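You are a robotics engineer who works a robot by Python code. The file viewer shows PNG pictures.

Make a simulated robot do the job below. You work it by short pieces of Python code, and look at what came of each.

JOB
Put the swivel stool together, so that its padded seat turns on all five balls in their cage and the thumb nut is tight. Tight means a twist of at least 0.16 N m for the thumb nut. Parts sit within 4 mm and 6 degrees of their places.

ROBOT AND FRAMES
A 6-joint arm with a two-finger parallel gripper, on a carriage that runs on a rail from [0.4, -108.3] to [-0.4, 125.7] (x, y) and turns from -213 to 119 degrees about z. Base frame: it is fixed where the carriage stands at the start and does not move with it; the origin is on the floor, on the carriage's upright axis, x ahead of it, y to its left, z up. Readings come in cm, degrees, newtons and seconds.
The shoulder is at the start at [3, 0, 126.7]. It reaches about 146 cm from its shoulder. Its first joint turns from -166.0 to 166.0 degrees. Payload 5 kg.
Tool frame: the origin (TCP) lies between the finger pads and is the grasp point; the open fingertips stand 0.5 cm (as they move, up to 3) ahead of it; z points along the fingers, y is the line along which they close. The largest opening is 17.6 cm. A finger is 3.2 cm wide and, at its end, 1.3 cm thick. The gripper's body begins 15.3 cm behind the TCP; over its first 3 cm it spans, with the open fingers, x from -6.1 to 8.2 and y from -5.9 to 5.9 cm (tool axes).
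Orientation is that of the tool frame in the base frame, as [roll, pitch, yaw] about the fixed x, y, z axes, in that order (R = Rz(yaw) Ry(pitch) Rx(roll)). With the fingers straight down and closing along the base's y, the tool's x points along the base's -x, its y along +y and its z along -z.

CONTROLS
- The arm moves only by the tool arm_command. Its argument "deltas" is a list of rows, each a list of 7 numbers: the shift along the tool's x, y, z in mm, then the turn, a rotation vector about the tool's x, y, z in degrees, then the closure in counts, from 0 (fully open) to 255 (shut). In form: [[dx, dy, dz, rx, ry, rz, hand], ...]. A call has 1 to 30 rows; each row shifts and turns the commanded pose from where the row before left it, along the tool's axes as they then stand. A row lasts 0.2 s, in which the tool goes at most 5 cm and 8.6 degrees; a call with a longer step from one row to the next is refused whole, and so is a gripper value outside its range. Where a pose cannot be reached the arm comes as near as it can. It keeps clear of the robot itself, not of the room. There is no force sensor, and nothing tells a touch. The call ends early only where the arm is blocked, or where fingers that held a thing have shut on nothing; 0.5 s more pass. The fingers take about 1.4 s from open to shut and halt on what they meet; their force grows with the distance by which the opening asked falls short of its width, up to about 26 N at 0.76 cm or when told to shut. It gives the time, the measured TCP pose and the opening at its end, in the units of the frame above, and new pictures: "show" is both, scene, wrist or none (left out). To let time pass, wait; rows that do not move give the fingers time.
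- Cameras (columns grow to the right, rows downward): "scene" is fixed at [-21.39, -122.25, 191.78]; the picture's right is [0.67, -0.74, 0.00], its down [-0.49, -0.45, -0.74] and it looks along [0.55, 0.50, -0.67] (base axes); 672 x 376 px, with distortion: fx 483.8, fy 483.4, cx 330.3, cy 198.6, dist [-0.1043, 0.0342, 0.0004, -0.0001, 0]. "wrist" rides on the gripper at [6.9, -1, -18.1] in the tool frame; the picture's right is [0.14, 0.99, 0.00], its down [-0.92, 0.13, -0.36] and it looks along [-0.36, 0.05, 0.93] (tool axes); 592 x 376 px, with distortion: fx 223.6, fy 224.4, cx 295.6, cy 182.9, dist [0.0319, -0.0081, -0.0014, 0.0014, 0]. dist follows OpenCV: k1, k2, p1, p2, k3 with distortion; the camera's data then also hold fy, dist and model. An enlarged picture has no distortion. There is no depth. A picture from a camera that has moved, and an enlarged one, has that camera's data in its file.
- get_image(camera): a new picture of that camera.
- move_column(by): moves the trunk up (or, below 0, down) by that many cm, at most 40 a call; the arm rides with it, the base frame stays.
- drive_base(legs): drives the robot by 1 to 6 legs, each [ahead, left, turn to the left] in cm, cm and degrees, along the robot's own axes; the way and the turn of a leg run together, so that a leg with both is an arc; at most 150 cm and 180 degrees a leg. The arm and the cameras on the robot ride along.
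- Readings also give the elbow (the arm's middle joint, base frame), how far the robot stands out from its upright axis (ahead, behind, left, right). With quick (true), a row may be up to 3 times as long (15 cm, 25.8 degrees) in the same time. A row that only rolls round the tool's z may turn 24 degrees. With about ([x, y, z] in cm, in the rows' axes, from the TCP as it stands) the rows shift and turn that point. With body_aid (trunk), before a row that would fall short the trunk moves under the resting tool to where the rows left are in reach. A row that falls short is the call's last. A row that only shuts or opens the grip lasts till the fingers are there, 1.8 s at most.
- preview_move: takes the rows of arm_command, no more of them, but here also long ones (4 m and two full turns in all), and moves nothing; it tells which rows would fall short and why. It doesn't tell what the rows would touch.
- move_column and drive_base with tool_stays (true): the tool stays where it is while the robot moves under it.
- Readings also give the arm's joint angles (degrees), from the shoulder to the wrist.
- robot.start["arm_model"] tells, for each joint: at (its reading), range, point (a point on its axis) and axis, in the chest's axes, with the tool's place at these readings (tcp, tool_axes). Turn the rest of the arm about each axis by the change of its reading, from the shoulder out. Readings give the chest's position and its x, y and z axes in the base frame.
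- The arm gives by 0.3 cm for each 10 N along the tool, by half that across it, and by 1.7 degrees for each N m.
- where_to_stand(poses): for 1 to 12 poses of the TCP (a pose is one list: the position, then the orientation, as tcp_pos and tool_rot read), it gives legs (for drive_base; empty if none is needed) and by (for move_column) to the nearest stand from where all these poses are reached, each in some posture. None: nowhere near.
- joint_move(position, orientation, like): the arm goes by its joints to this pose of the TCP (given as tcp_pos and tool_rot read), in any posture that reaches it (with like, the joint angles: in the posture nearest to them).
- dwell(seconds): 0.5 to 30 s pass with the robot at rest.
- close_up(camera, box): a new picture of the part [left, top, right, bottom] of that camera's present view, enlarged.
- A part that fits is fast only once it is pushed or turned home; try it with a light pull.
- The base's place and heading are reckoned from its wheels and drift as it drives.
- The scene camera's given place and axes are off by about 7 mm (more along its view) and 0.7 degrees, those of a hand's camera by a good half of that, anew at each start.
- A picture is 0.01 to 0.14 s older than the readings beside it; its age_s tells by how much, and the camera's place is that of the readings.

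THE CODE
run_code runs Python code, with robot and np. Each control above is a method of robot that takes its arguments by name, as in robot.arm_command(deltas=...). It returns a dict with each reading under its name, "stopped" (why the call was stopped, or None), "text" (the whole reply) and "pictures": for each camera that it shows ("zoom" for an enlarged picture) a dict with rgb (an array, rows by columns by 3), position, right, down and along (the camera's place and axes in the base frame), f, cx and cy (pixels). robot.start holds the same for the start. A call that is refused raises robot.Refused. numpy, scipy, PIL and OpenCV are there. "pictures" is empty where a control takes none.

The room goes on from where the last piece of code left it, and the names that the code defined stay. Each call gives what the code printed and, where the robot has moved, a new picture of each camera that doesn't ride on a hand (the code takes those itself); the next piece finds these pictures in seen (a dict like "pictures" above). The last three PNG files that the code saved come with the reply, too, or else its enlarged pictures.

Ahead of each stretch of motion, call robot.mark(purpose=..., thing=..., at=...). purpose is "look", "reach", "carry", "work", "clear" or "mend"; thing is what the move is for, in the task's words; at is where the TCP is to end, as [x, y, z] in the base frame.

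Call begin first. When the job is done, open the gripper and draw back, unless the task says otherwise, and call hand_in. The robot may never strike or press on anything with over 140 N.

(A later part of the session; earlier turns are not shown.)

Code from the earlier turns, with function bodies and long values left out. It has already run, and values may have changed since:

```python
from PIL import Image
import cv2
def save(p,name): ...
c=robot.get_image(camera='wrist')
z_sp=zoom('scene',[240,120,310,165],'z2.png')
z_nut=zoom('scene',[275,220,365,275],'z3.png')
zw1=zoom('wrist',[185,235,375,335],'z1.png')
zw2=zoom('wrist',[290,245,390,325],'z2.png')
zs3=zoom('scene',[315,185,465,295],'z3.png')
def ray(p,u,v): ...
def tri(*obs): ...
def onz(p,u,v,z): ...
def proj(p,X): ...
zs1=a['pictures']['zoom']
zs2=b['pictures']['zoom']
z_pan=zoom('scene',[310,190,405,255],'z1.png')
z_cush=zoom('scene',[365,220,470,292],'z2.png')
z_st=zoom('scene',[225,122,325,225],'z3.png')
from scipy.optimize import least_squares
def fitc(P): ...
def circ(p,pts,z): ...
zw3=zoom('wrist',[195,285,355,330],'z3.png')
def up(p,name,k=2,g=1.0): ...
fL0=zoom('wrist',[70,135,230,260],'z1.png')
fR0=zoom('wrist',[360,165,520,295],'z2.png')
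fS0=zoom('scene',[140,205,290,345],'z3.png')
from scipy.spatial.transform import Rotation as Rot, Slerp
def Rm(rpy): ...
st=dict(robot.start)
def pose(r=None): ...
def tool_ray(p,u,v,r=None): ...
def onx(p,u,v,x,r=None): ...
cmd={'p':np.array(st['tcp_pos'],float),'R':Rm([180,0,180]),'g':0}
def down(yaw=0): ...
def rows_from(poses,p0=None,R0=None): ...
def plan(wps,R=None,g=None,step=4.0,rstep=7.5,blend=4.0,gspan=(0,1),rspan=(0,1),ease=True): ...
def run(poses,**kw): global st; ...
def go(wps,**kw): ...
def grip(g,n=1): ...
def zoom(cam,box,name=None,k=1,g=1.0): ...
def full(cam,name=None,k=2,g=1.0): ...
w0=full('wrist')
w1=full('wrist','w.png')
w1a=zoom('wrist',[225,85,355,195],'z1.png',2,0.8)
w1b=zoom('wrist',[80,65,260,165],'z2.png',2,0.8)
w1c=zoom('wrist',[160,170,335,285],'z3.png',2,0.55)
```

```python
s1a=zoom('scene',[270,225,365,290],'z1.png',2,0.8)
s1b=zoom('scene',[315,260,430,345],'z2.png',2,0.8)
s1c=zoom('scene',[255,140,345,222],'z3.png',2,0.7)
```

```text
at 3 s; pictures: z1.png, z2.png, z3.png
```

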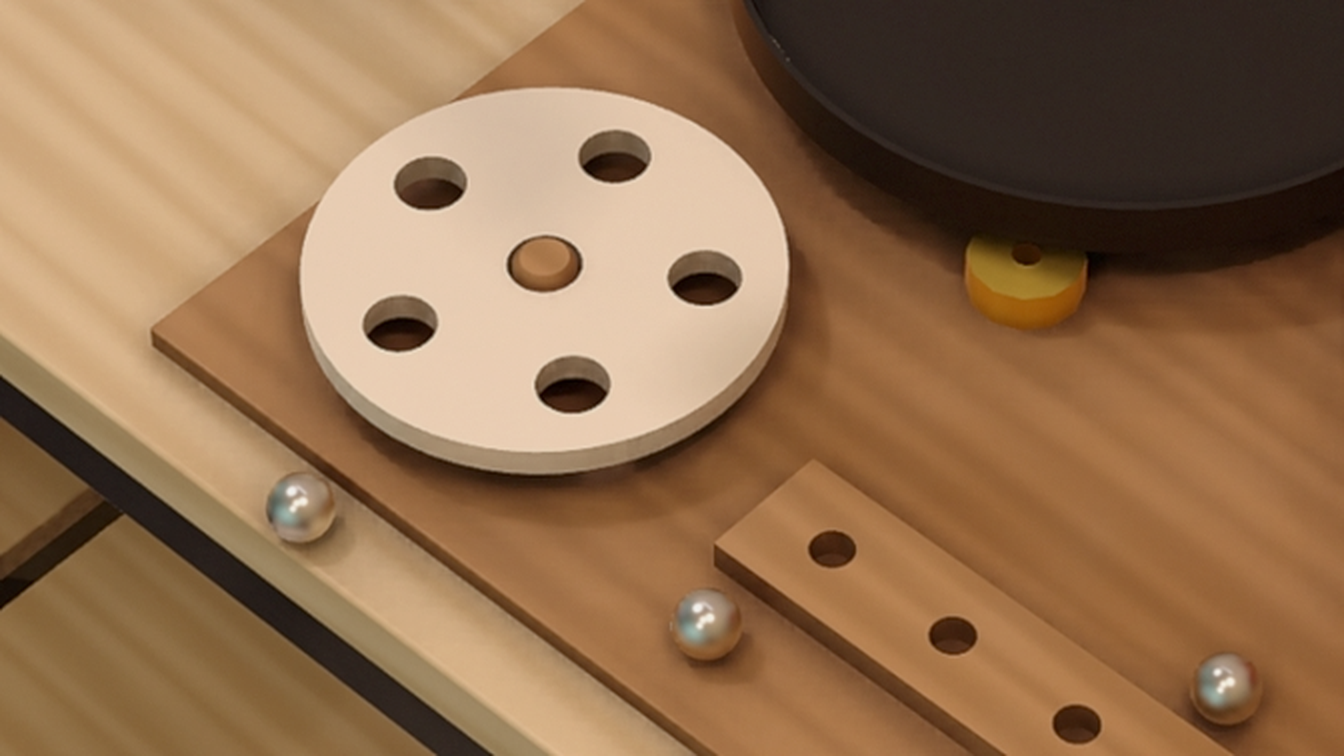

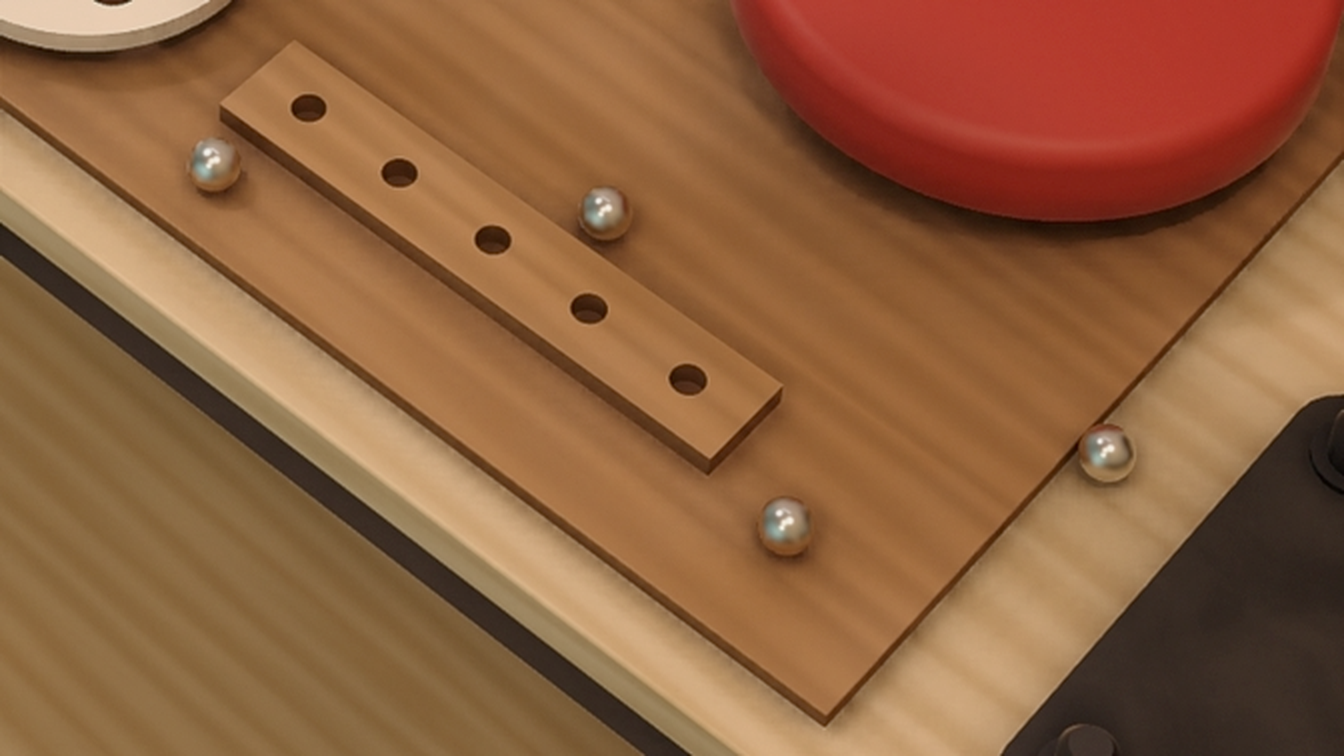

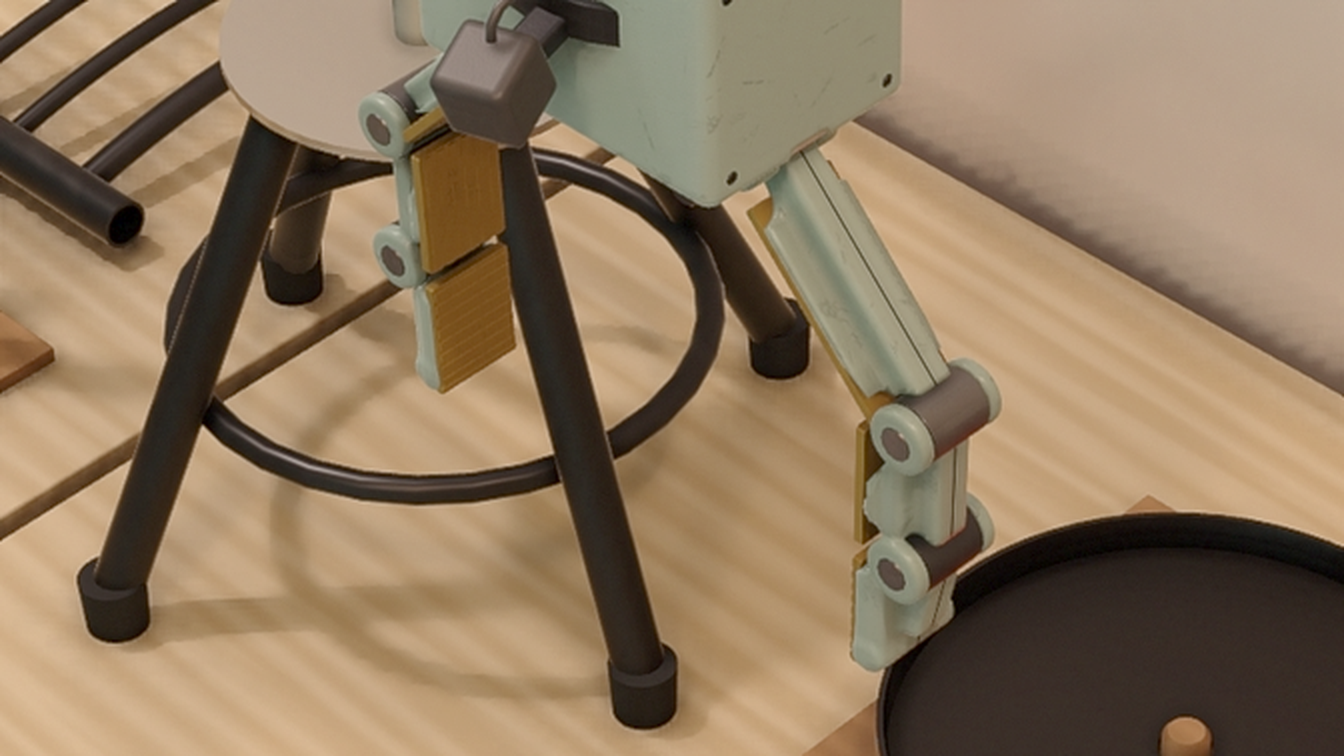

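```python
go([[48.3,-48.5,85]],g=25)
w2=full('wrist','w.png')
w2a=zoom('wrist',[215,110,370,255],'z1.png',2,0.8)
w2b=zoom('wrist',[0,50,230,200],'z2.png',2,0.8)
w2c=zoom('wrist',[250,70,450,250])
w2d=zoom('wrist',[160,220,350,330])
s2a=zoom('scene',[265,195,355,275])
```

```text
t 5.4 tcp [48.33, -48.58, 85.1] cmd [ 48.3 -48.5  85. ] rot [-180.0, -0.1, -180.0] gap 15.87 J [46.9, 51.3, 0.0, 118.3, -0.5, 10.5, -46.4]
at 5 s; pictures: scene, w.png, z1.png, z2.png
```

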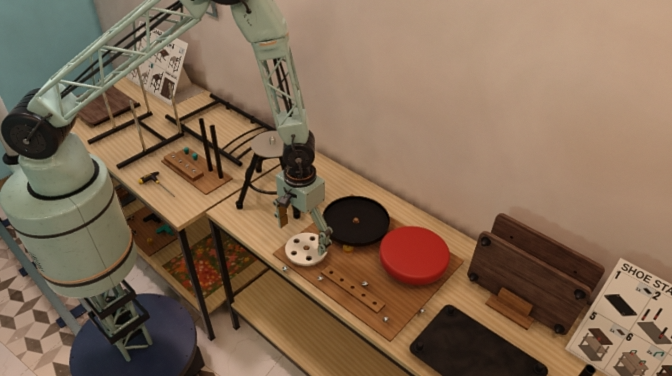

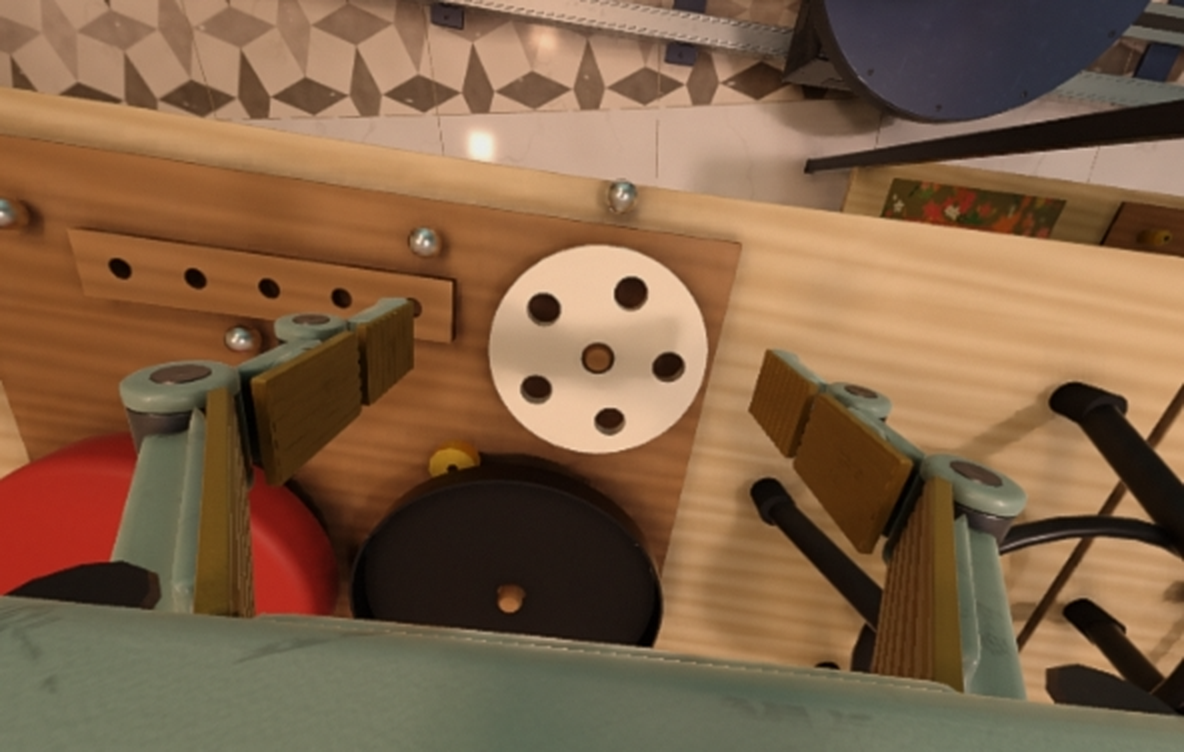

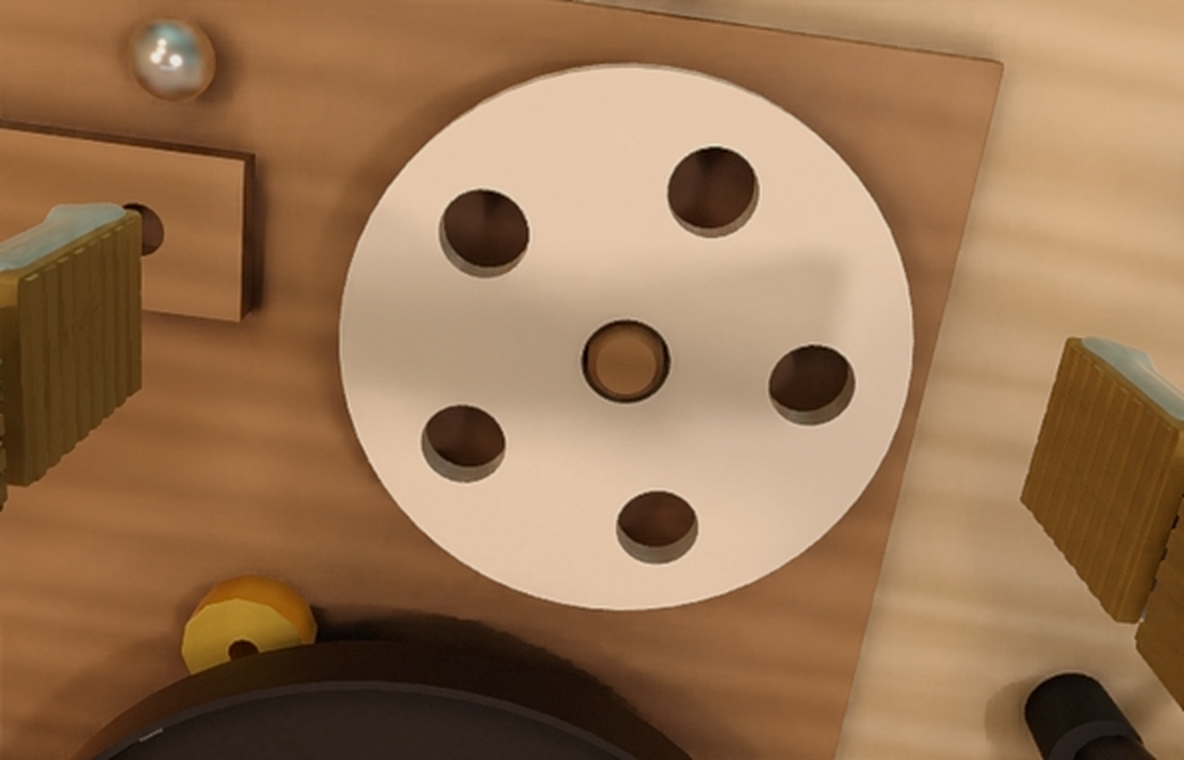

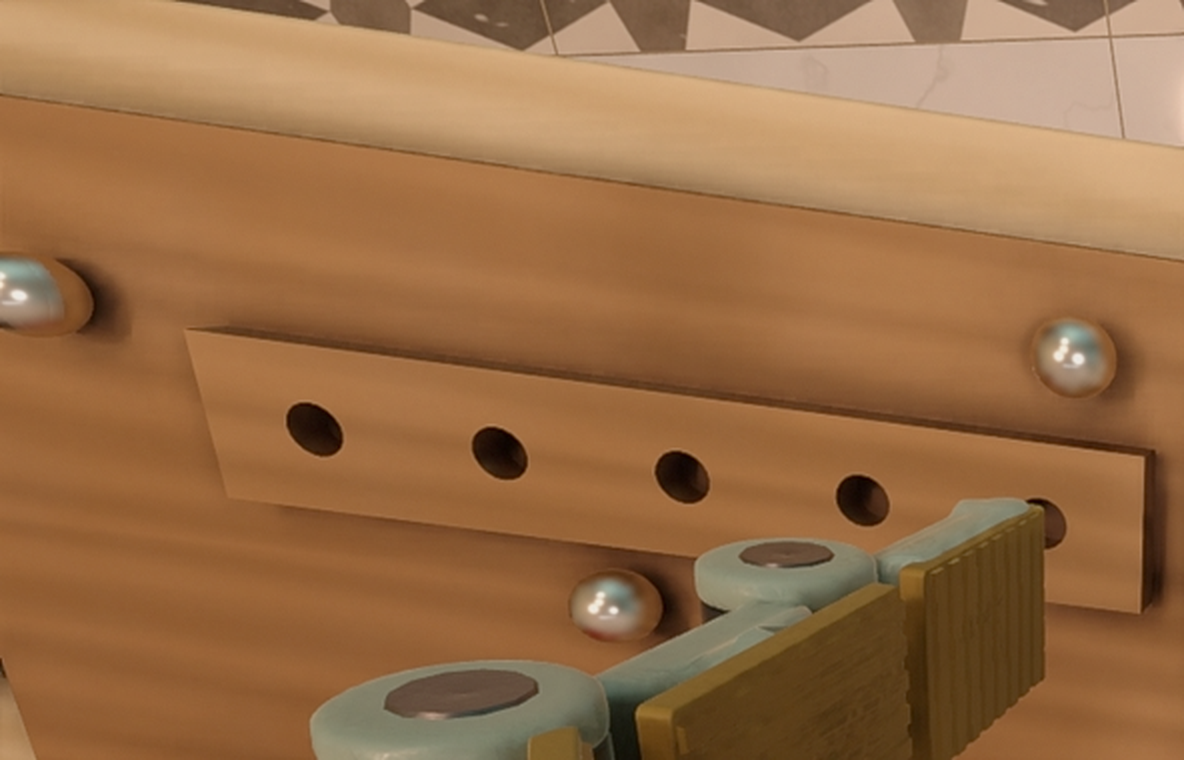

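```python
def CR(p): 
    M=np.stack([p['right'],p['down'],p['along']],1);U,_,Vt=np.linalg.svd(M);return U@Vt
sw=robot.start['pictures']['wrist'];sw['tcp']=pose(robot.start)
for p in (sw,zw1,fL0,w0,w1,w1a,w2,w2a):
    t,R=p['tcp'];print(p['position'],R.T@(p['position']-t),Rot.from_matrix(R.T@CR(p)).as_rotvec(degrees=True))
OBS=[] # (pic, stop, name,u,v,sigma)
def add(p,stop,d,k=2,sig=0.6):
    for n,(u,v) in d.items(): OBS.append((p,stop,n,(u+0.5)/k-0.5,(v+0.5)/k-0.5,sig))
add(s1a,'s',{'NL':(152,329),'c0':(544.5,263.5),'cA':(400,323),'cB':(573,384),'cC':(705,277.5),'cD':(615,156),'cE':(430.5,183),'sA':(715,541),'sB':(813,459),'h1':(832,549),'h2':(953,635.5),'h3':(1077,724),'nut':(1027,253.5)})
add(s1a,'s',{'b1':(301,508),'b2':(706,624),'b3':(1226,689)},sig=1)
add(s1b,'s',{'sA':(220.5,105),'sB':(295,40),'h1':(308.5,108),'h2':(399.5,173),'h3':(492.5,240),'h4':(589,308.5),'h5':(688,379.5),'sC':(783,387),'sD':(709,459),'NR':(825,714)})
add(s1b,'s',{'b4':(785,526),'b5':(1107,453)},sig=1)
add(s1c,'s',{'FL':(1148,495),'peg':(1186,733)})
add(z_cush,'s',{'FR':(1157,423)})
add(zw3,0,{'h1':(736,173),'h2':(632,161.5),'h3':(527.5,150.5),'h4':(422,139),'h5':(315.5,127.5),'sA':(803,140),'sB':(790,216),'sC':(253,160),'sD':(256,81),'c0':(1023,253.5),'cA':(1078,176),'cB':(947,194),'cC':(924.5,292),'cD':(1036.5,334),'cE':(1131,264.5)})
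add(zw3,0,{'b1':(1062,31),'b2':(770,95),'b3':(469,212),'b4':(170,65),'b5':(33,224),'nut':(768,390)},sig=1)
add(zw1,0,{'NR':(57,79.5),'NL':(553.5,134.5)},k=1,sig=1)
add(w1a,1,{'NL':(960,197),'c0':(648,443.5),'cA':(719,300),'cB':(533,335),'cC':(513,516),'cD':(675,591.5),'cE':(803,465),'h1':(242,335),'h2':(92.5,315),'sA':(333,276),'sB':(325,414)})
add(w1a,1,{'b1':(698,94),'b2':(278,192)},sig=1)
add(w1b,1,{'NR':(77,133),'sD':(369,341),'sC':(383,479),'sA':(1134,444),'sB':(1126,577),'h5':(461.5,422),'h4':(610,442),'h3':(757,462),'h2':(902,481.5),'h1':(1046.5,501)})
add(w1b,1,{'b4':(247,312),'b5':(117,617),'b3':(691,571)},sig=1)
add(w1c,1,{'FL':(1014,677),'peg':(729,432)})
add(w2a,2,{'NL':(1003,64),'c0':(626,361.5),'cA':(713.5,192.5),'cB':(485,233.5),'cC':(463.5,444),'cD':(657.5,527.5),'cE':(812,385),'sA':(244,160),'sB':(240,321)})
add(w2a,2,{'b2':(171,59),'nut':(243,650)},sig=1)
add(w2b,2,{'sD':(187,331),'sC':(229,497),'h5':(314.5,429.5),'h4':(500,453),'h3':(682,477),'h2':(863,500),'sA':(1144,456),'sB':(1140,613)})
add(w2b,2,{'b3':(616,605)},sig=1)
GROUPS=[['NL','NR','FL','FR'],['c0','cA','cB','cC','cD','cE'],['sA','sB','sC','sD','h1','h2','h3','h4','h5'],['b2','b3','b4'],['b1','b5']]
```

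```text
[ -1.63 -66.54 128.78] [  6.86  -1.07 -17.97] [-17.35 -15.22  80.97]
[ -1.63 -66.54 128.78] [  6.86  -1.07 -17.97] [-17.35 -15.22  80.97]
[ -1.63 -66.54 128.78] [  6.86  -1.07 -17.97] [-17.35 -15.22  80.97]
[ -1.63 -66.54 128.78] [  6.86  -1.07 -17.97] [-17.35 -15.22  80.97]
[ 41.44 -49.53 120.99] [  6.94  -1.02 -18.08] [-17.57 -15.2   81.  ]
[ 41.44 -49.53 120.99] [  6.94  -1.02 -18.08] [-17.57 -15.2   81.  ]
[ 41.55 -49.46 103.22] [  6.81  -0.88 -18.11] [-17.43 -15.18  81.07]
[ 41.55 -49.46 103.22] [  6.81  -0.88 -18.11] [-17.43 -15.18  81.07]
at 5 s; pictures: none, as the robot has not moved
```

```python
CAL={'wrist':np.zeros(6),'scene':np.zeros(6)};STOP={};PTS={}
def corr(p,cal=None,ds=None):
    cal=CAL[p['cam']] if cal is None else cal
    C=CR(p);o=np.array(p['position'],float)+C@cal[3:];C=C@Rot.from_rotvec(cal[:3],degrees=True).as_matrix()
    if ds is not None: o=o+ds[3:];C=Rot.from_rotvec(ds[:3],degrees=True).as_matrix()@C
    q=dict(p);q.update(position=o,right=C[:,0],down=C[:,1],along=C[:,2]);return q
MT=np.array([6.88,-1.0,-18.08]);MR=Rot.from_rotvec([-17.45,-15.2,81.01],degrees=True).as_matrix()
def intool(p,cal=None):
    q=dict(p);q.update(position=MT,right=MR[:,0],down=MR[:,1],along=MR[:,2]);return corr(q,cal)
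# finger corners: (pic,u,v,side,xsign,gap,key)
FING=[(fL0,845,98,-1,1,17.6,'a'),(fL0,851.5,309,-1,-1,17.6,'a'),(fR0,346,79,1,1,17.6,'a'),(fR0,286.5,263,1,-1,17.6,'a'),
      (w2a,141,211,-1,1,15.87,'b'),(w2a,142,388,-1,-1,15.87,'b'),(w2a,1068,338,1,1,15.87,'b'),(w2a,1020,499,1,-1,15.87,'b')]
def BA(usef=True,sp=0.05,sr=0.05,verbose=True):
    names=sorted({o[2] for o in OBS});names=[n for n in names if len({o[1] for o in OBS if o[2]==n})>=2]
    stops=sorted({o[1] for o in OBS if o[1]!='s'});keys=sorted({f[6] for f in FING})
    X0=[tri(*[(o[0],o[3],o[4]) for o in OBS if o[2]==n])[0] for n in names]
    nf=len(keys)+2
    x0=np.r_[np.zeros(12+6*len(stops)),[1.5,0]+[1]*len(keys),np.ravel(X0)]
    pics={}
    for o in OBS:
        if o[2] in names: pics.setdefault(id(o[0]),[]).append(o)
    def unpack(x):
        k=12+6*len(stops)
        return {'wrist':x[:6],'scene':x[6:12]},{s:x[12+6*i:18+6*i] for i,s in enumerate(stops)},x[k:k+nf],dict(zip(names,x[k+nf:].reshape(-1,3)))
    def res(x,split=False):
        cal,ds,fp,X=unpack(x);r=[]
        for L in pics.values():
            p=L[0][0];q=corr(p,cal[p['cam']],ds.get(L[0][1]))
            r.append(((proj(q,np.array([X[o[2]] for o in L]))-np.array([o[3:5] for o in L]))/np.array([[o[5]] for o in L])).ravel())
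        rf=[]
        for p,u,v,sy,sx,gap,key in FING:
            rf.append((proj(intool(p,cal['wrist']),[sx*fp[0],sy*(gap/2+fp[1]),fp[2+keys.index(key)]])[0]-[(u+.5)/2-.5,(v+.5)/2-.5])/(1.2 if usef else 1e3))
        pr=[cal['wrist']/([.4]*3+[.4]*3),cal['scene']/([.7]*3+[.7,.7,1.2]),[(fp[0]-1.5)/.1,fp[1]/.05,(fp[2]-0.42)/.08]]+[d/([sr]*3+[sp]*3) for d in ds.values()]
        for G in GROUPS:
            z=np.array([X[n][2] for n in G if n in X]);pr.append((z-z.mean())/0.015)
        if split: return r,rf
        return np.concatenate(r+rf+pr)
    S=least_squares(res,x0,loss='soft_l1',f_scale=2);cal,ds,fp,X=unpack(S.x)
    sd=np.sqrt(np.diag(np.linalg.inv(S.jac.T@S.jac)));_,_,_,SX=unpack(sd)
    CAL.update(cal);STOP.update(ds);PTS.update(X)
    if verbose:
        r,rf=res(S.x,True);print('rms',[round(float(np.sqrt(np.mean(a**2))),2) for a in r],'fing',np.ravel(rf))
        print(cal,sd[:12]);print(ds);print('fp',fp)
        for n in names: print(n,X[n],SX[n])
import time;t0=time.time()
BA(False);BA(True);print(time.time()-t0)
```

```text
rms [0.41, 0.46, 0.5, 0.34, 0.69, 0.27, 0.2, 0.46, 0.37, 0.33] fing [ 0.   -0.    0.   -0.01  0.01  0.    0.01 -0.    0.   -0.    0.   -0.01
  0.01 -0.    0.01 -0.  ]
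{'wrist': array([ 0.19, -0.17, -0.07,  0.08, -0.01,  0.15]), 'scene': array([-0.09,  0.47, -0.56,  0.12, -0.15, -1.65])} [0.1  0.08 0.12 0.37 0.36 0.39 0.12 0.16 0.13 0.47 0.43 0.46]
{0: array([ 0.  , -0.02,  0.  ,  0.01,  0.01,  0.01]), 1: array([ 0.  ,  0.04, -0.02, -0.04,  0.01,  0.  ]), 2: array([-0.01, -0.01,  0.02,  0.02, -0.01, -0.02])}
fp [ 1.5  -0.    0.42  1.17]
FL [ 83.15 -39.58  74.34] [0.42 0.4  0.39]
NL [ 43.24 -39.86  74.34] [0.38 0.38 0.39]
NR [ 43.53 -87.66  74.34] [0.38 0.38 0.39]
b1 [ 41.54 -47.73  74.54] [0.38 0.38 0.39]
b2 [ 45.7  -58.98  75.34] [0.38 0.38 0.39]
b3 [ 53.46 -70.43  75.34] [0.38 0.38 0.39]
b4 [ 47.63 -82.83  75.34] [0.38 0.38 0.39]
b5 [ 57.67 -88.72  74.54] [0.39 0.39 0.39]
c0 [ 51.03 -47.75  76.73] [0.38 0.38 0.39]
cA [ 46.75 -46.38  76.73] [0.38 0.38 0.39]
cB [ 48.41 -51.39  76.73] [0.38 0.38 0.39]
cC [ 53.7  -51.37  76.73] [0.38 0.38 0.39]
cD [ 55.31 -46.33  76.73] [0.38 0.38 0.39]
cE [ 51.01 -43.25  76.73] [0.38 0.38 0.39]
h1 [ 49.81 -59.75  75.41] [0.38 0.38 0.39]
h2 [ 49.83 -64.04  75.4 ] [0.38 0.38 0.39]
h3 [ 49.86 -68.34  75.41] [0.38 0.38 0.39]
h4 [ 49.88 -72.63  75.41] [0.38 0.38 0.39]
h5 [ 49.91 -76.94  75.41] [0.38 0.38 0.39]
nut [ 61.16 -56.8   75.79] [0.39 0.38 0.4 ]
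peg [ 71.06 -51.62  77.73] [0.4  0.39 0.41]
sA [ 47.79 -57.28  75.4 ] [0.38 0.37 0.39]
sB [ 51.78 -57.24  75.4 ] [0.38 0.38 0.39]
sC [ 51.92 -79.41  75.4 ] [0.38 0.38 0.39]
sD [ 47.96 -79.39  75.39] [0.38 0.38 0.39]
rms [0.41, 0.47, 0.55, 0.34, 0.69, 0.27, 0.2, 0.51, 0.37, 0.33] fing [ 0.11 -0.19 -0.39 -0.7  -0.03 -0.17  0.15  0.59  0.25  0.63  0.08 -0.29
 -0.09 -0.13 -0.    0.38]
{'wrist': array([ 0.2 , -0.16, -0.  ,  0.24, -0.07, -0.12]), 'scene': array([-0.07,  0.48, -0.49, -0.11, -0.21, -1.8 ])} [0.1  0.08 0.07 0.03 0.05 0.13 0.12 0.14 0.1  0.39 0.33 0.27]
{0: array([ 0.01, -0.02,  0.02,  0.01,  0.02,  0.02]), 1: array([-0.01,  0.04, -0.02, -0.03, -0.  ,  0.  ]), 2: array([-0.01, -0.01,  0.02,  0.02, -0.01, -0.02])}
fp [ 1.58 -0.01  0.43  1.13]
FL [ 82.96 -39.47  74.55] [0.16 0.1  0.16]
NL [ 43.06 -39.71  74.55] [0.07 0.06 0.16]
NR [ 43.3  -87.51  74.55] [0.09 0.08 0.16]
b1 [ 41.36 -47.58  74.75] [0.08 0.06 0.17]
b2 [ 45.5  -58.83  75.55] [0.08 0.05 0.16]
b3 [ 53.25 -70.29  75.55] [0.09 0.06 0.16]
b4 [ 47.41 -82.68  75.55] [0.1  0.08 0.16]
b5 [ 57.43 -88.58  74.75] [0.12 0.09 0.17]
c0 [ 50.84 -47.61  76.94] [0.08 0.05 0.16]
cA [ 46.56 -46.24  76.94] [0.07 0.05 0.16]
cB [ 48.22 -51.25  76.94] [0.07 0.05 0.16]
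cC [ 53.51 -51.23  76.94] [0.08 0.05 0.16]
cD [ 55.13 -46.2   76.94] [0.08 0.05 0.16]
cE [ 50.83 -43.11  76.94] [0.08 0.05 0.16]
h1 [ 49.61 -59.61  75.62] [0.08 0.05 0.16]
h2 [ 49.63 -63.9   75.61] [0.08 0.05 0.16]
h3 [ 49.65 -68.2   75.62] [0.08 0.05 0.16]
h4 [ 49.67 -72.49  75.61] [0.08 0.06 0.16]
h5 [ 49.69 -76.8   75.61] [0.09 0.06 0.16]
nut [ 60.95 -56.67  76.  ] [0.11 0.06 0.18]
peg [ 70.87 -51.5   77.94] [0.13 0.07 0.19]
sA [ 47.6  -57.14  75.61] [0.07 0.05 0.16]
sB [ 51.58 -57.11  75.61] [0.08 0.05 0.16]
sC [ 51.69 -79.27  75.61] [0.09 0.07 0.16]
sD [ 47.73 -79.25  75.6 ] [0.09 0.07 0.16]
4.828630208969116
at 5 s; pictures: none, as the robot has not moved
```

```python
from scipy.ndimage import map_coordinates, gaussian_filter
def px(u,k=2): return (np.array(u,float)+.5)/k-.5
def cpts(c,r,n=72,a0=0,a1=360,R=None):
    t=np.radians(np.linspace(a0,a1,n,endpoint=(a1-a0)<360));P=np.c_[r*np.cos(t),r*np.sin(t),0*t]
    if R is not None: P=P@R.T
    return P+np.array(c)
def edges(q,c,r,n=72,a0=0,a1=360,w=4,sign=0,R=None,thr=2):
    U=proj(q,cpts(c,r,n,a0,a1,R));U2=proj(q,cpts(c,r,n,a0+.5,a1+.5,R));T=U2-U;T/=np.linalg.norm(T,axis=1)[:,None]
    N=np.c_[T[:,1],-T[:,0]];N*=np.sign(((U-proj(q,c))*N).sum(1))[:,None]
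    im=gaussian_filter(q['rgb'].astype(float),(0.7,0.7,0));s=np.arange(-w,w+.01,.25);out=[];H,W=im.shape[:2]
    for u,nn in zip(U,N):
        L=u+s[:,None]*nn
        if L.min()<1 or L[:,0].max()>W-2 or L[:,1].max()>H-2: continue
        v=np.stack([map_coordinates(im[...,k],[L[:,1],L[:,0]],order=1) for k in range(3)],1)
        d=gaussian_filter(np.gradient(v,.25,axis=0),(2,0));m=np.linalg.norm(d,axis=1) if sign==0 else sign*d.sum(1)
        i=np.argmax(m)
        if 0<i<len(s)-1 and m[i]>thr: out.append(L[i])
    return np.array(out)
def rfit(P,r=None):
    P=np.array(P)[:,:2];c,r0,_=fitc(P)
    if r is None: S=least_squares(lambda x:np.linalg.norm(P-x[:2],axis=1)-x[2],[*c,r0],loss='cauchy',f_scale=0.02);return S.x[:2],float(S.x[2]),float(np.median(abs(S.fun)))
    S=least_squares(lambda x:np.linalg.norm(P-x[:2],axis=1)-r,c,loss='cauchy',f_scale=0.02);return S.x,r,float(np.median(abs(S.fun)))
def fitcirc(q,c,r,ws=(6,3),fixr=False,**kw):
    c=np.array(c,float)
    for w in ws:
        E=edges(q,c,r,w=w,**kw);xy,r,e=rfit([onz(q,u,v,c[2]) for u,v in E],r if fixr else None);c=np.r_[xy,c[2]]
    return c,round(r,3),round(e,3),E
def draw(q,curves,name,k=2,g=0.8):
    im=cv2.resize((255*(q['rgb']/255.)**g).astype('uint8'),None,fx=k,fy=k,interpolation=cv2.INTER_CUBIC)
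    cols=[(0,255,0),(0,200,255),(255,255,0),(255,0,255),(255,255,255),(0,0,255)]
    for i,C in enumerate(curves):
        C=np.atleast_2d(C);U=proj(q,C) if C.shape[1]==3 else C
        for u in (U+.5)*k-.5:
            if abs(u).max()<5000: cv2.circle(im,(int(round(u[0])),int(round(u[1]))),1,cols[i%6],-1)
    Image.fromarray(im).save(name)
def zat(q,u,v,xy):
    o,d=ray(q,u,v);t=((np.array(xy)[:2]-o[:2])@d[:2])/(d[:2]@d[:2]);return o+t*d
for p,s_ in ((w2a,2),(w1a,1),(s1a,'s')):
    print(fitcirc(corr(p,ds=STOP.get(s_)),PTS['c0'],6.78)[:3])
q=corr(s1a);A=onz(q,*px((545,452)),76.94);print('cage bottom',zat(q,*px((546,473.5)),A))
A=onz(q,*px((1027,299)),76.0);print('nut bottom',zat(q,*px((1026,329)),A))
q=corr(z_st);feet=np.array([onz(q,u,v,73.75) for u,v in [(208,311),(416,346),(470,209),(278,179)]]);print(feet,feet.mean(0))
q=corr(z_sp)
for z in (95,95.5,96,96.5):
    c_,r_,_=circ(q,[(135,200),(318,93),(501,195),(318,309)],z);print(fitcirc(q,[*c_,z],r_,a0=-50,a1=150)[:3])
for z in (78,78.5,79):
  for p,s_,pts in ((z_pan,'s',[(131,168),(327,33),(523,175),(330,307)]),(w1c,1,px([(383,400),(720,126),(1068,430),(745,711)]))):
    q=corr(p,ds=STOP.get(s_));print('pan',z,circ(q,pts,z))
```

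```text
(array([ 50.85, -47.62,  76.94]), 6.803, 0.009)
(array([ 50.84, -47.63,  76.94]), 6.806, 0.007)
(array([ 50.84, -47.6 ,  76.94]), 6.803, 0.001)
cage bottom [ 45.99 -52.4   76.04]
nut bottom [ 59.7  -57.8   74.74]
[[ 50.53 -14.05  73.75]
 [ 61.1  -32.61  73.75]
 [ 79.63 -21.97  73.75]
 [ 69.09  -3.38  73.75]] [ 65.09 -18.    73.75]
(array([ 66.15, -16.71,  95.  ]), 7.599, 0.001)
(array([ 65.7 , -17.25,  95.5 ]), 7.56, 0.002)
(array([ 65.25, -17.79,  96.  ]), 7.521, 0.002)
(array([ 64.8 , -18.33,  96.5 ]), 7.482, 0.002)
pan 78 (array([ 71.37, -51.13]), np.float64(11.512), 0.014)
pan 78 (array([ 71.3 , -51.55]), np.float64(11.651), 0.019)
pan 78.5 (array([ 70.96, -51.45]), np.float64(11.462), 0.014)
pan 78.5 (array([ 70.95, -51.52]), np.float64(11.515), 0.018)
pan 79 (array([ 70.55, -51.76]), np.float64(11.412), 0.014)
pan 79 (array([ 70.61, -51.5 ]), np.float64(11.38), 0.018)
at 5 s; pictures: none, as the robot has not moved
```

```python
def G(gap): return int(round(255*(1-gap/17.6)))
def tipz(gap): return 0.5-6.84+np.sqrt(9.3**2-(gap/2-2.5)**2)
def campose(p):
    R=CR(p)@MR.T;return np.array(p['position'])-R@MT,R
def rep(p):
    t,R=campose(p);print('cam-derived tcp',t,'rot err',Rot.from_matrix(R@cmd['R'].T).as_rotvec(degrees=True),'| reading',p['tcp'][0],Rot.from_matrix(p['tcp'][1]@cmd['R'].T).as_rotvec(degrees=True))
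robot.mark(purpose='reach',thing='ball cage',at=[50.84,-47.6,77.95])
go([[50.8,-47.58,81],[50.8,-47.58,77.95]],step=2.5,g=G(15.2))
grip(G(12.4),2)
w3a=zoom('wrist',[190,110,400,275],'z1.png',2,0.8);rep(w3a)
s3a=zoom('scene',[270,205,350,275],'z2.png',2,0.8)
```

```text
t 7.2 tcp [50.78, -47.51, 77.82] cmd [ 50.8  -47.58  77.95] rot [-179.8, -0.2, -180.0] gap 15.17 J [44.7, 58.0, 0.0, 115.4, -2.2, 6.6, -42.5]
t 8.2 tcp [50.79, -47.51, 77.83] cmd [ 50.8  -47.58  77.95] rot [-179.7, -0.2, 179.9] gap 13.49 J [44.7, 57.9, 0.0, 115.5, -2.6, 6.5, -42.1]
cam-derived tcp [ 50.89 -47.5   77.95] rot err [-0.21  0.12 -0.02] | reading [ 50.79 -47.51  77.83] [-0.3  0.2 -0.1]
at 8 s; pictures: scene, z1.png, z2.png
```

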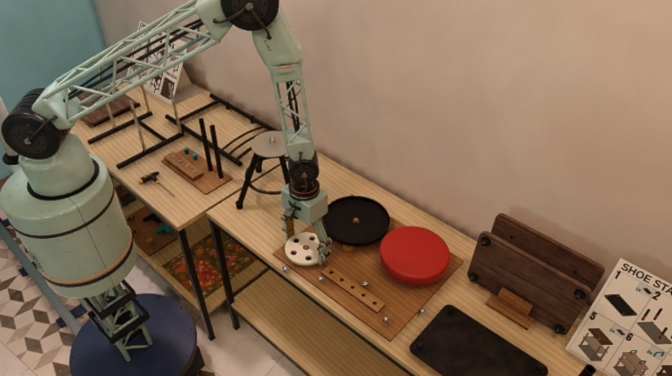

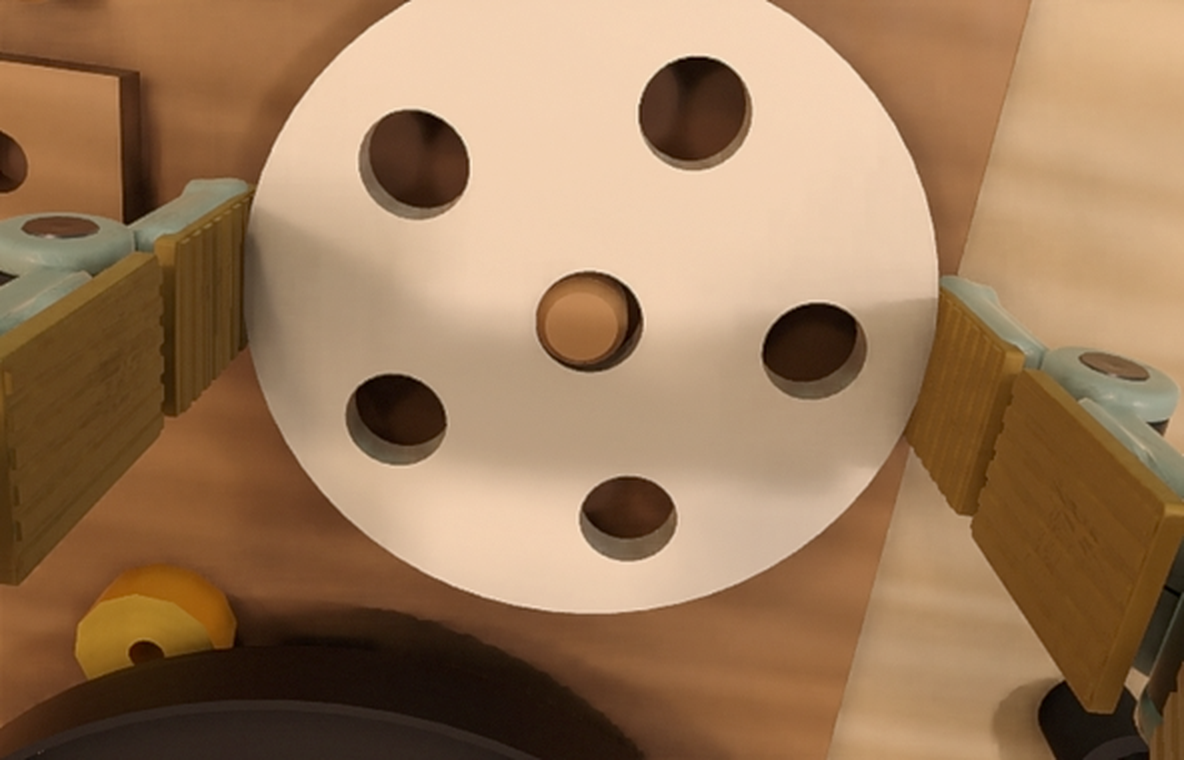

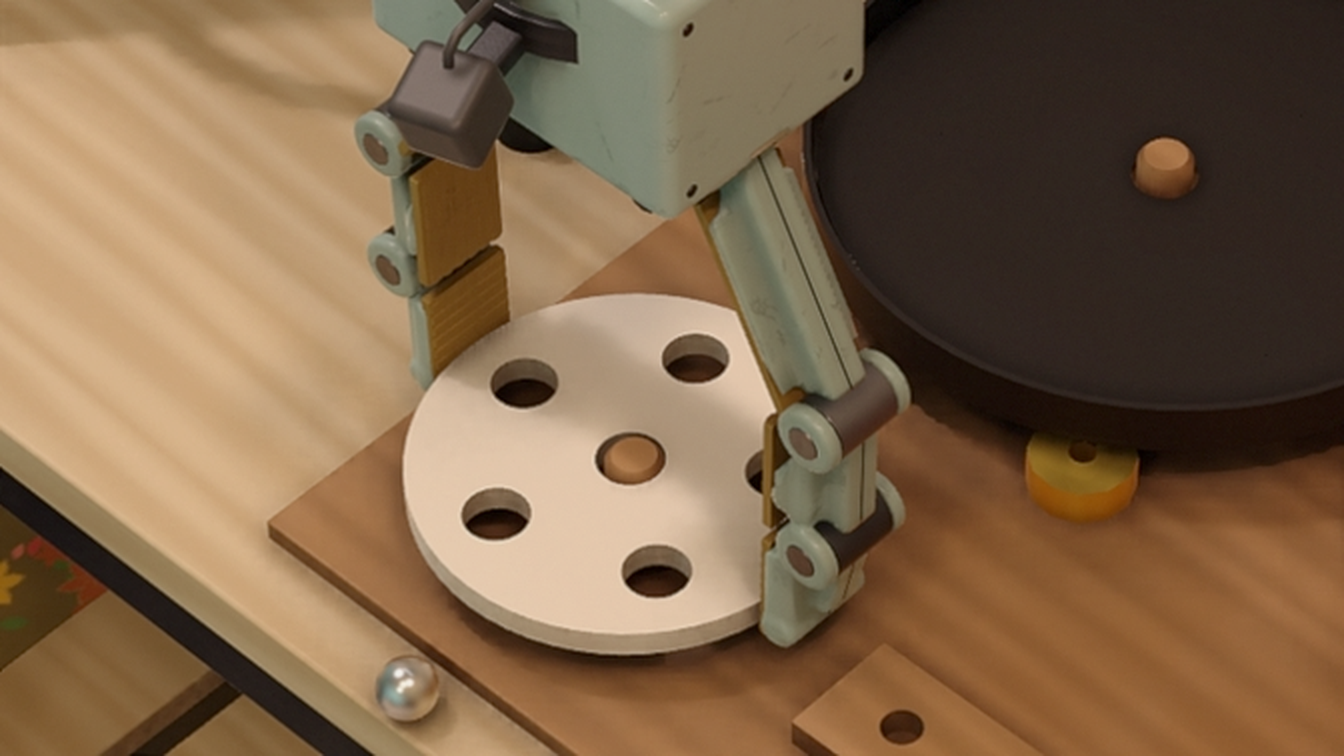

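```python
print('cage',fitcirc(corr(w3a),PTS['c0']+[0,.13,0],6.8)[:3],fitcirc(corr(s3a),PTS['c0']+[0,.13,0],6.8)[:3])
q=corr(z_sp);SP=np.array([65.05,-18.03,96.22])
print('stud top',zat(q,313,135.5,SP),'shoulder',zat(q,315,151,SP),'chamfer low',zat(q,315.3,155,SP))
robot.mark(purpose='carry',thing='ball cage',at=[65.05,-18.03,98.2])
ps=plan([[50.8,-47.62,80]],step=1.5,ease=False)
sv=dict(cmd);cmd['p']=ps[-1][0]
ps+=plan([[50.8,-47.6,90],[55,-39,107],[65.05,-18.05,107],[65.05,-18.05,104.5]],blend=7);cmd.update(sv)
run(ps)
w4=full('wrist');w4a=zoom('wrist',[185,95,415,275],'z1.png',2,0.8);rep(w4a)
s4a=zoom('scene',[235,100,310,165],'z2.png',2,0.8)
```

```text
cage (array([ 50.93, -47.48,  76.94]), 6.819, 0.01) (array([ 50.84, -47.46,  76.94]), 6.831, 0.002)
stud top [ 65.05 -18.03  99.22] shoulder [ 65.07 -18.05  98.46] chamfer low [ 65.07 -18.05  98.26]
t 12.2 tcp [65.16, -17.93, 104.33] cmd [ 65.05 -18.05 104.5 ] rot [-180.0, 0.1, 179.9] gap 13.49 J [16.1, 34.0, 0.0, 120.2, 0.0, 25.8, -16.0]
cam-derived tcp [ 65.09 -17.96 104.4 ] rot err [ 0.04 -0.06 -0.12] | reading [ 65.16 -17.93 104.33] [-0.  -0.1 -0.1]
at 12 s; pictures: scene, z1.png, z2.png
```

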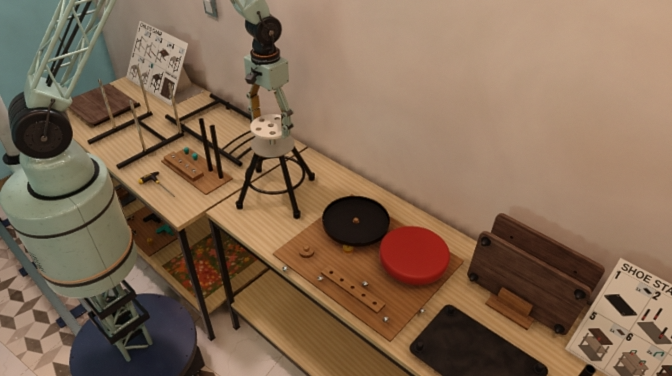

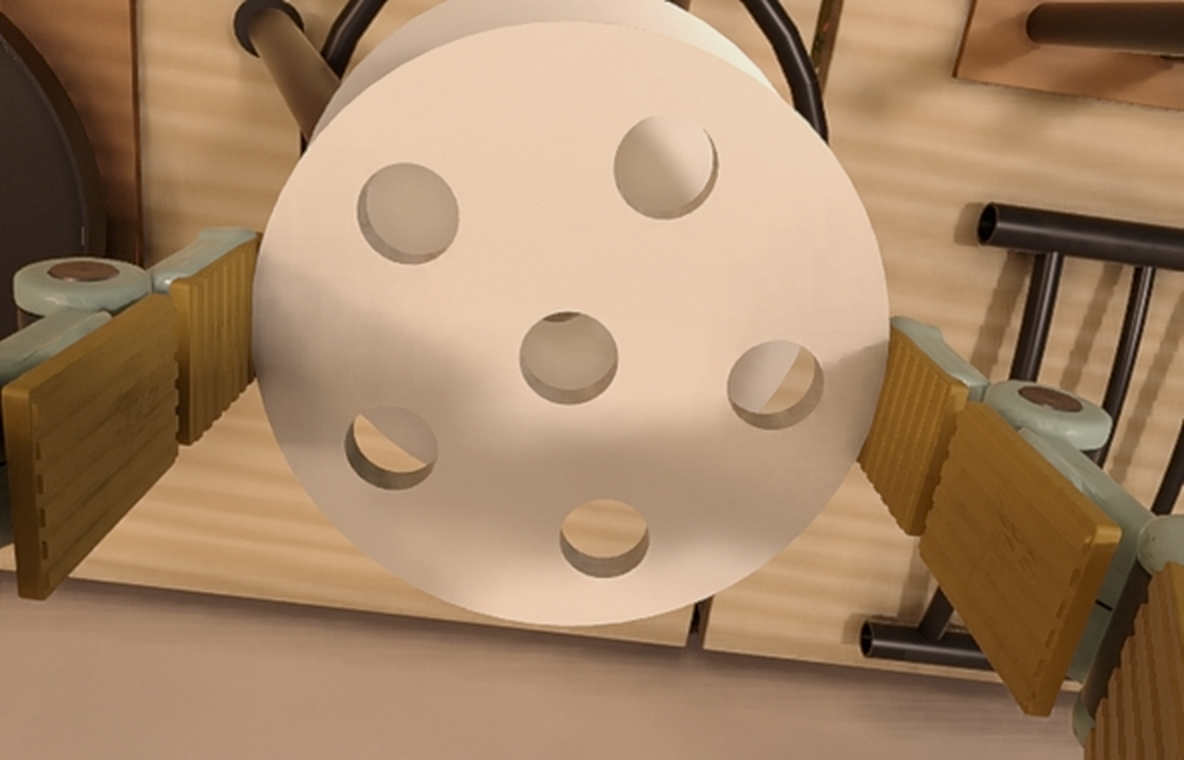

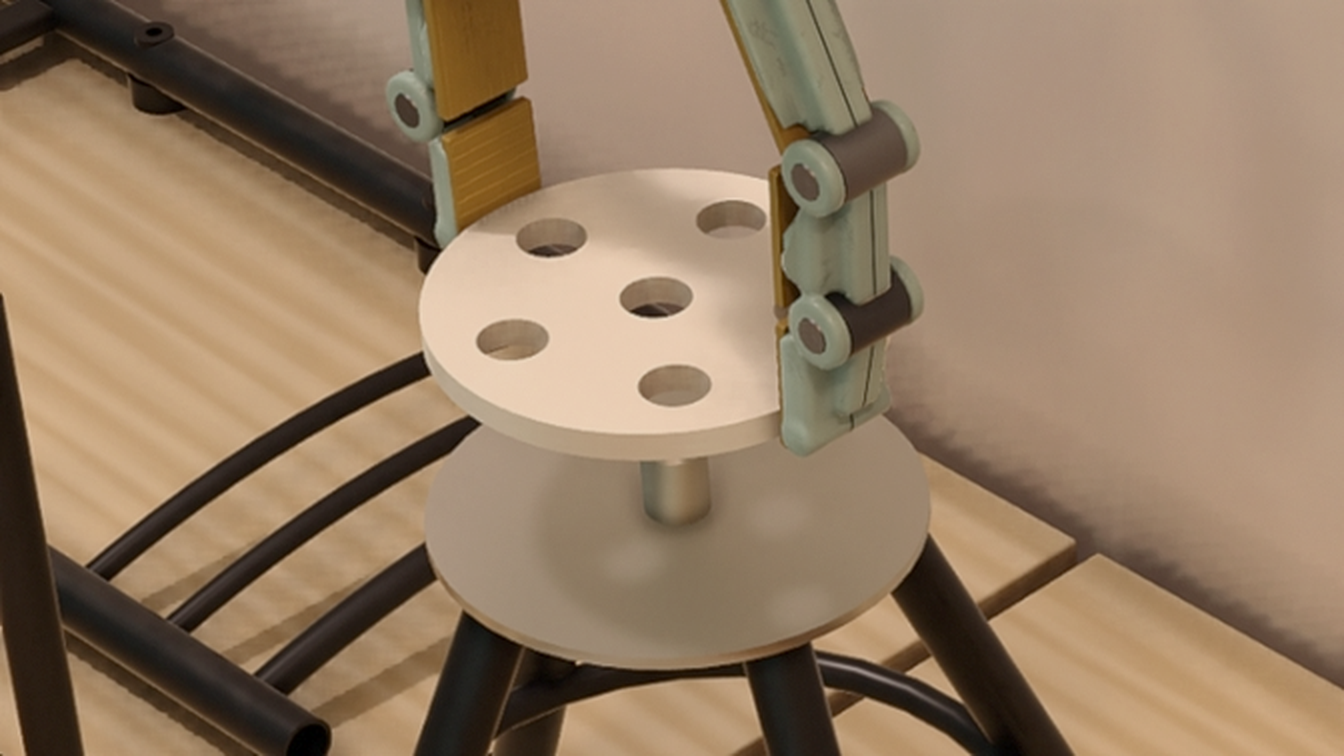

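```python
w4b=zoom('wrist',[215,75,385,260]);q=corr(w4b)
def fit3(views,c,r,fixr=True,tilt=False,pri=None):
    # views: list of (q,E) edge pixels; solves centre (3), radius, tilt
    def res(x):
        R=Rot.from_rotvec([x[4],x[5],0],degrees=True).as_matrix();n=R[:,2];out=[]
        for q,E in views:
            o=np.array(q['position']);D=np.array([ray(q,u,v)[1] for u,v in E]);t=((x[:3]-o)@n)/(D@n);P=o+D*t[:,None]
            out.append((np.linalg.norm(P-x[:3],axis=1)-x[3])/0.02)
        out.append([(x[3]-r)/(1e-3 if fixr else 5),x[4]/(20 if tilt else 1e-3),x[5]/(20 if tilt else 1e-3)])
        return np.concatenate(out)
    def rob(x):
        r_=res(x);r_[:-3]=np.sign(r_[:-3])*np.sqrt(np.log1p(r_[:-3]**2));return r_
    x=least_squares(res,[*c,r,0,0]).x;S=least_squares(rob,x);return S.x,round(float(np.median(abs(res(S.x))))*.02,3)
Ep=np.vstack([edges(q,SP,7.5,30,148,215,w=6),edges(q,SP,7.5,8,39,45,w=6),edges(q,SP,7.5,8,-32,-24,w=6)])
qs=corr(z_sp);Es=fitcirc(qs,SP,7.5,a0=-50,a1=150)[3]
print('plate wrist only',fit3([(q,Ep)],SP,7.5),'both',fit3([(q,Ep),(qs,Es)],SP,7.5,fixr=False))
cg=np.array([65.15,-17.95,103.42])
r1=fitcirc(q,cg,6.8);r2=fitcirc(corr(s4a),cg,6.8,ws=(4,2),a0=5,a1=270);print(r1[:3],r2[:3])
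print('cage',fit3([(q,r1[3])],cg,6.8),fit3([(q,r1[3]),(corr(s4a),r2[3])],cg,6.8,tilt=True))
draw(q,[cpts(SP,7.5,200),Ep,r1[3]],'z1.png')
```

```text
Traceback (most recent call last):
  File "code18", line 15, in <module>
    Ep=np.vstack([edges(q,SP,7.5,30,148,215,w=6),edges(q,SP,7.5,8,39,45,w=6),edges(q,SP,7.5,8,-32,-24,w=6)])
ValueError: all the input array dimensions except for the concatenation axis must match exactly, but along dimension 1, the array at index 0 has size 2 and the array at index 1 has size 0
at 12 s; pictures: 047_zoom.png
```

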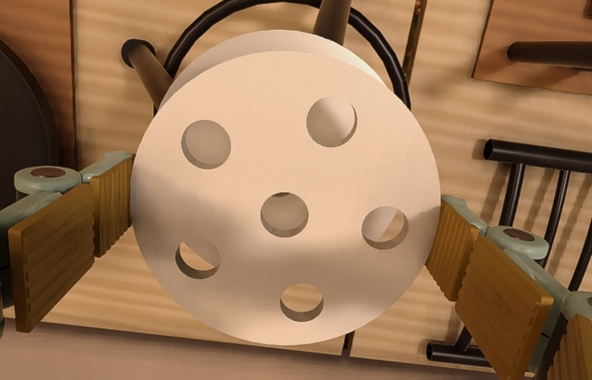

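```python
qa=corr(w4a);Eh=px([(368,414),(395,434),(430,457),(799,347),(782,380),(763,411)])
Ep=edges(q,SP,7.5,30,145,215,w=6)
qs=corr(z_sp);Es=fitcirc(qs,SP,7.5,a0=-50,a1=150)[3]
print('plate wrist only',fit3([(q,Ep),(qa,Eh)],SP,7.5),'both',fit3([(q,Ep),(qa,Eh),(qs,Es)],SP,7.5,fixr=False))
cg=np.array([65.15,-17.95,103.42])
r1=fitcirc(q,cg,6.8);r2=fitcirc(corr(s4a),cg,6.8,ws=(4,2),a0=5,a1=270);print(r1[:3],r2[:3])
print('cage',fit3([(q,r1[3])],cg,6.8),fit3([(q,r1[3]),(corr(s4a),r2[3])],cg,6.8,tilt=True))
draw(q,[cpts(SP,7.5,200),Ep,r1[3]],'z1.png')
```

```text
plate wrist only (array([ 64.93, -18.32,  96.12,   7.5 ,   0.  ,   0.  ]), 0.005) both (array([ 64.91, -18.2 ,  96.39,   7.49,   0.  ,  -0.  ]), 0.012)
(array([ 65.12, -17.93, 103.42]), 6.812, 0.012) (array([ 65.17, -17.79, 103.42]), 6.891, 0.012)
cage (array([ 65.11, -17.93, 103.45,   6.8 ,   0.  ,  -0.  ]), 0.012) (array([ 65.02, -17.9 , 103.53,   6.8 ,   0.37,  -0.33]), 0.02)
at 12 s; pictures: z1.png
```

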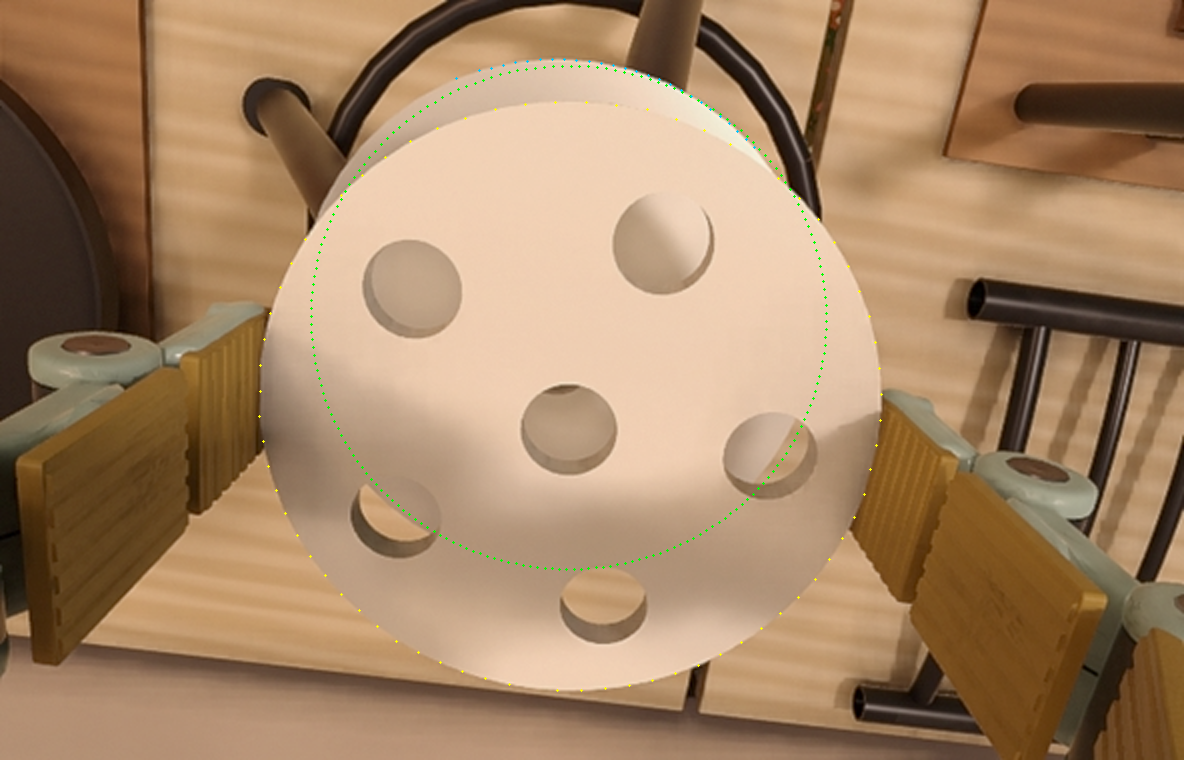

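```python
go([[64.87,-18.40,102.5],[64.87,-18.40,100.9]],step=2)
w5a=zoom('wrist',[215,85,385,260],'z1.png',2,0.9);rep(w5a)
w5b=zoom('wrist',[265,150,335,215],'z2.png',2,0.9)
s5a=zoom('scene',[235,110,310,165],'z3.png',1,0.8)
```

```text
t 13.5 tcp [64.97, -18.29, 100.9] cmd [ 64.87 -18.4  100.9 ] rot [-179.9, 0.1, 179.9] gap 13.49 J [16.4, 36.8, 0.0, 120.9, -0.2, 22.2, -16.2]
cam-derived tcp [ 64.87 -18.38 100.82] rot err [-0.07  0.06 -0.17] | reading [ 64.97 -18.29 100.9 ] [-0.1 -0.1 -0.1]
at 13 s; pictures: scene, z1.png, z2.png, z3.png
```

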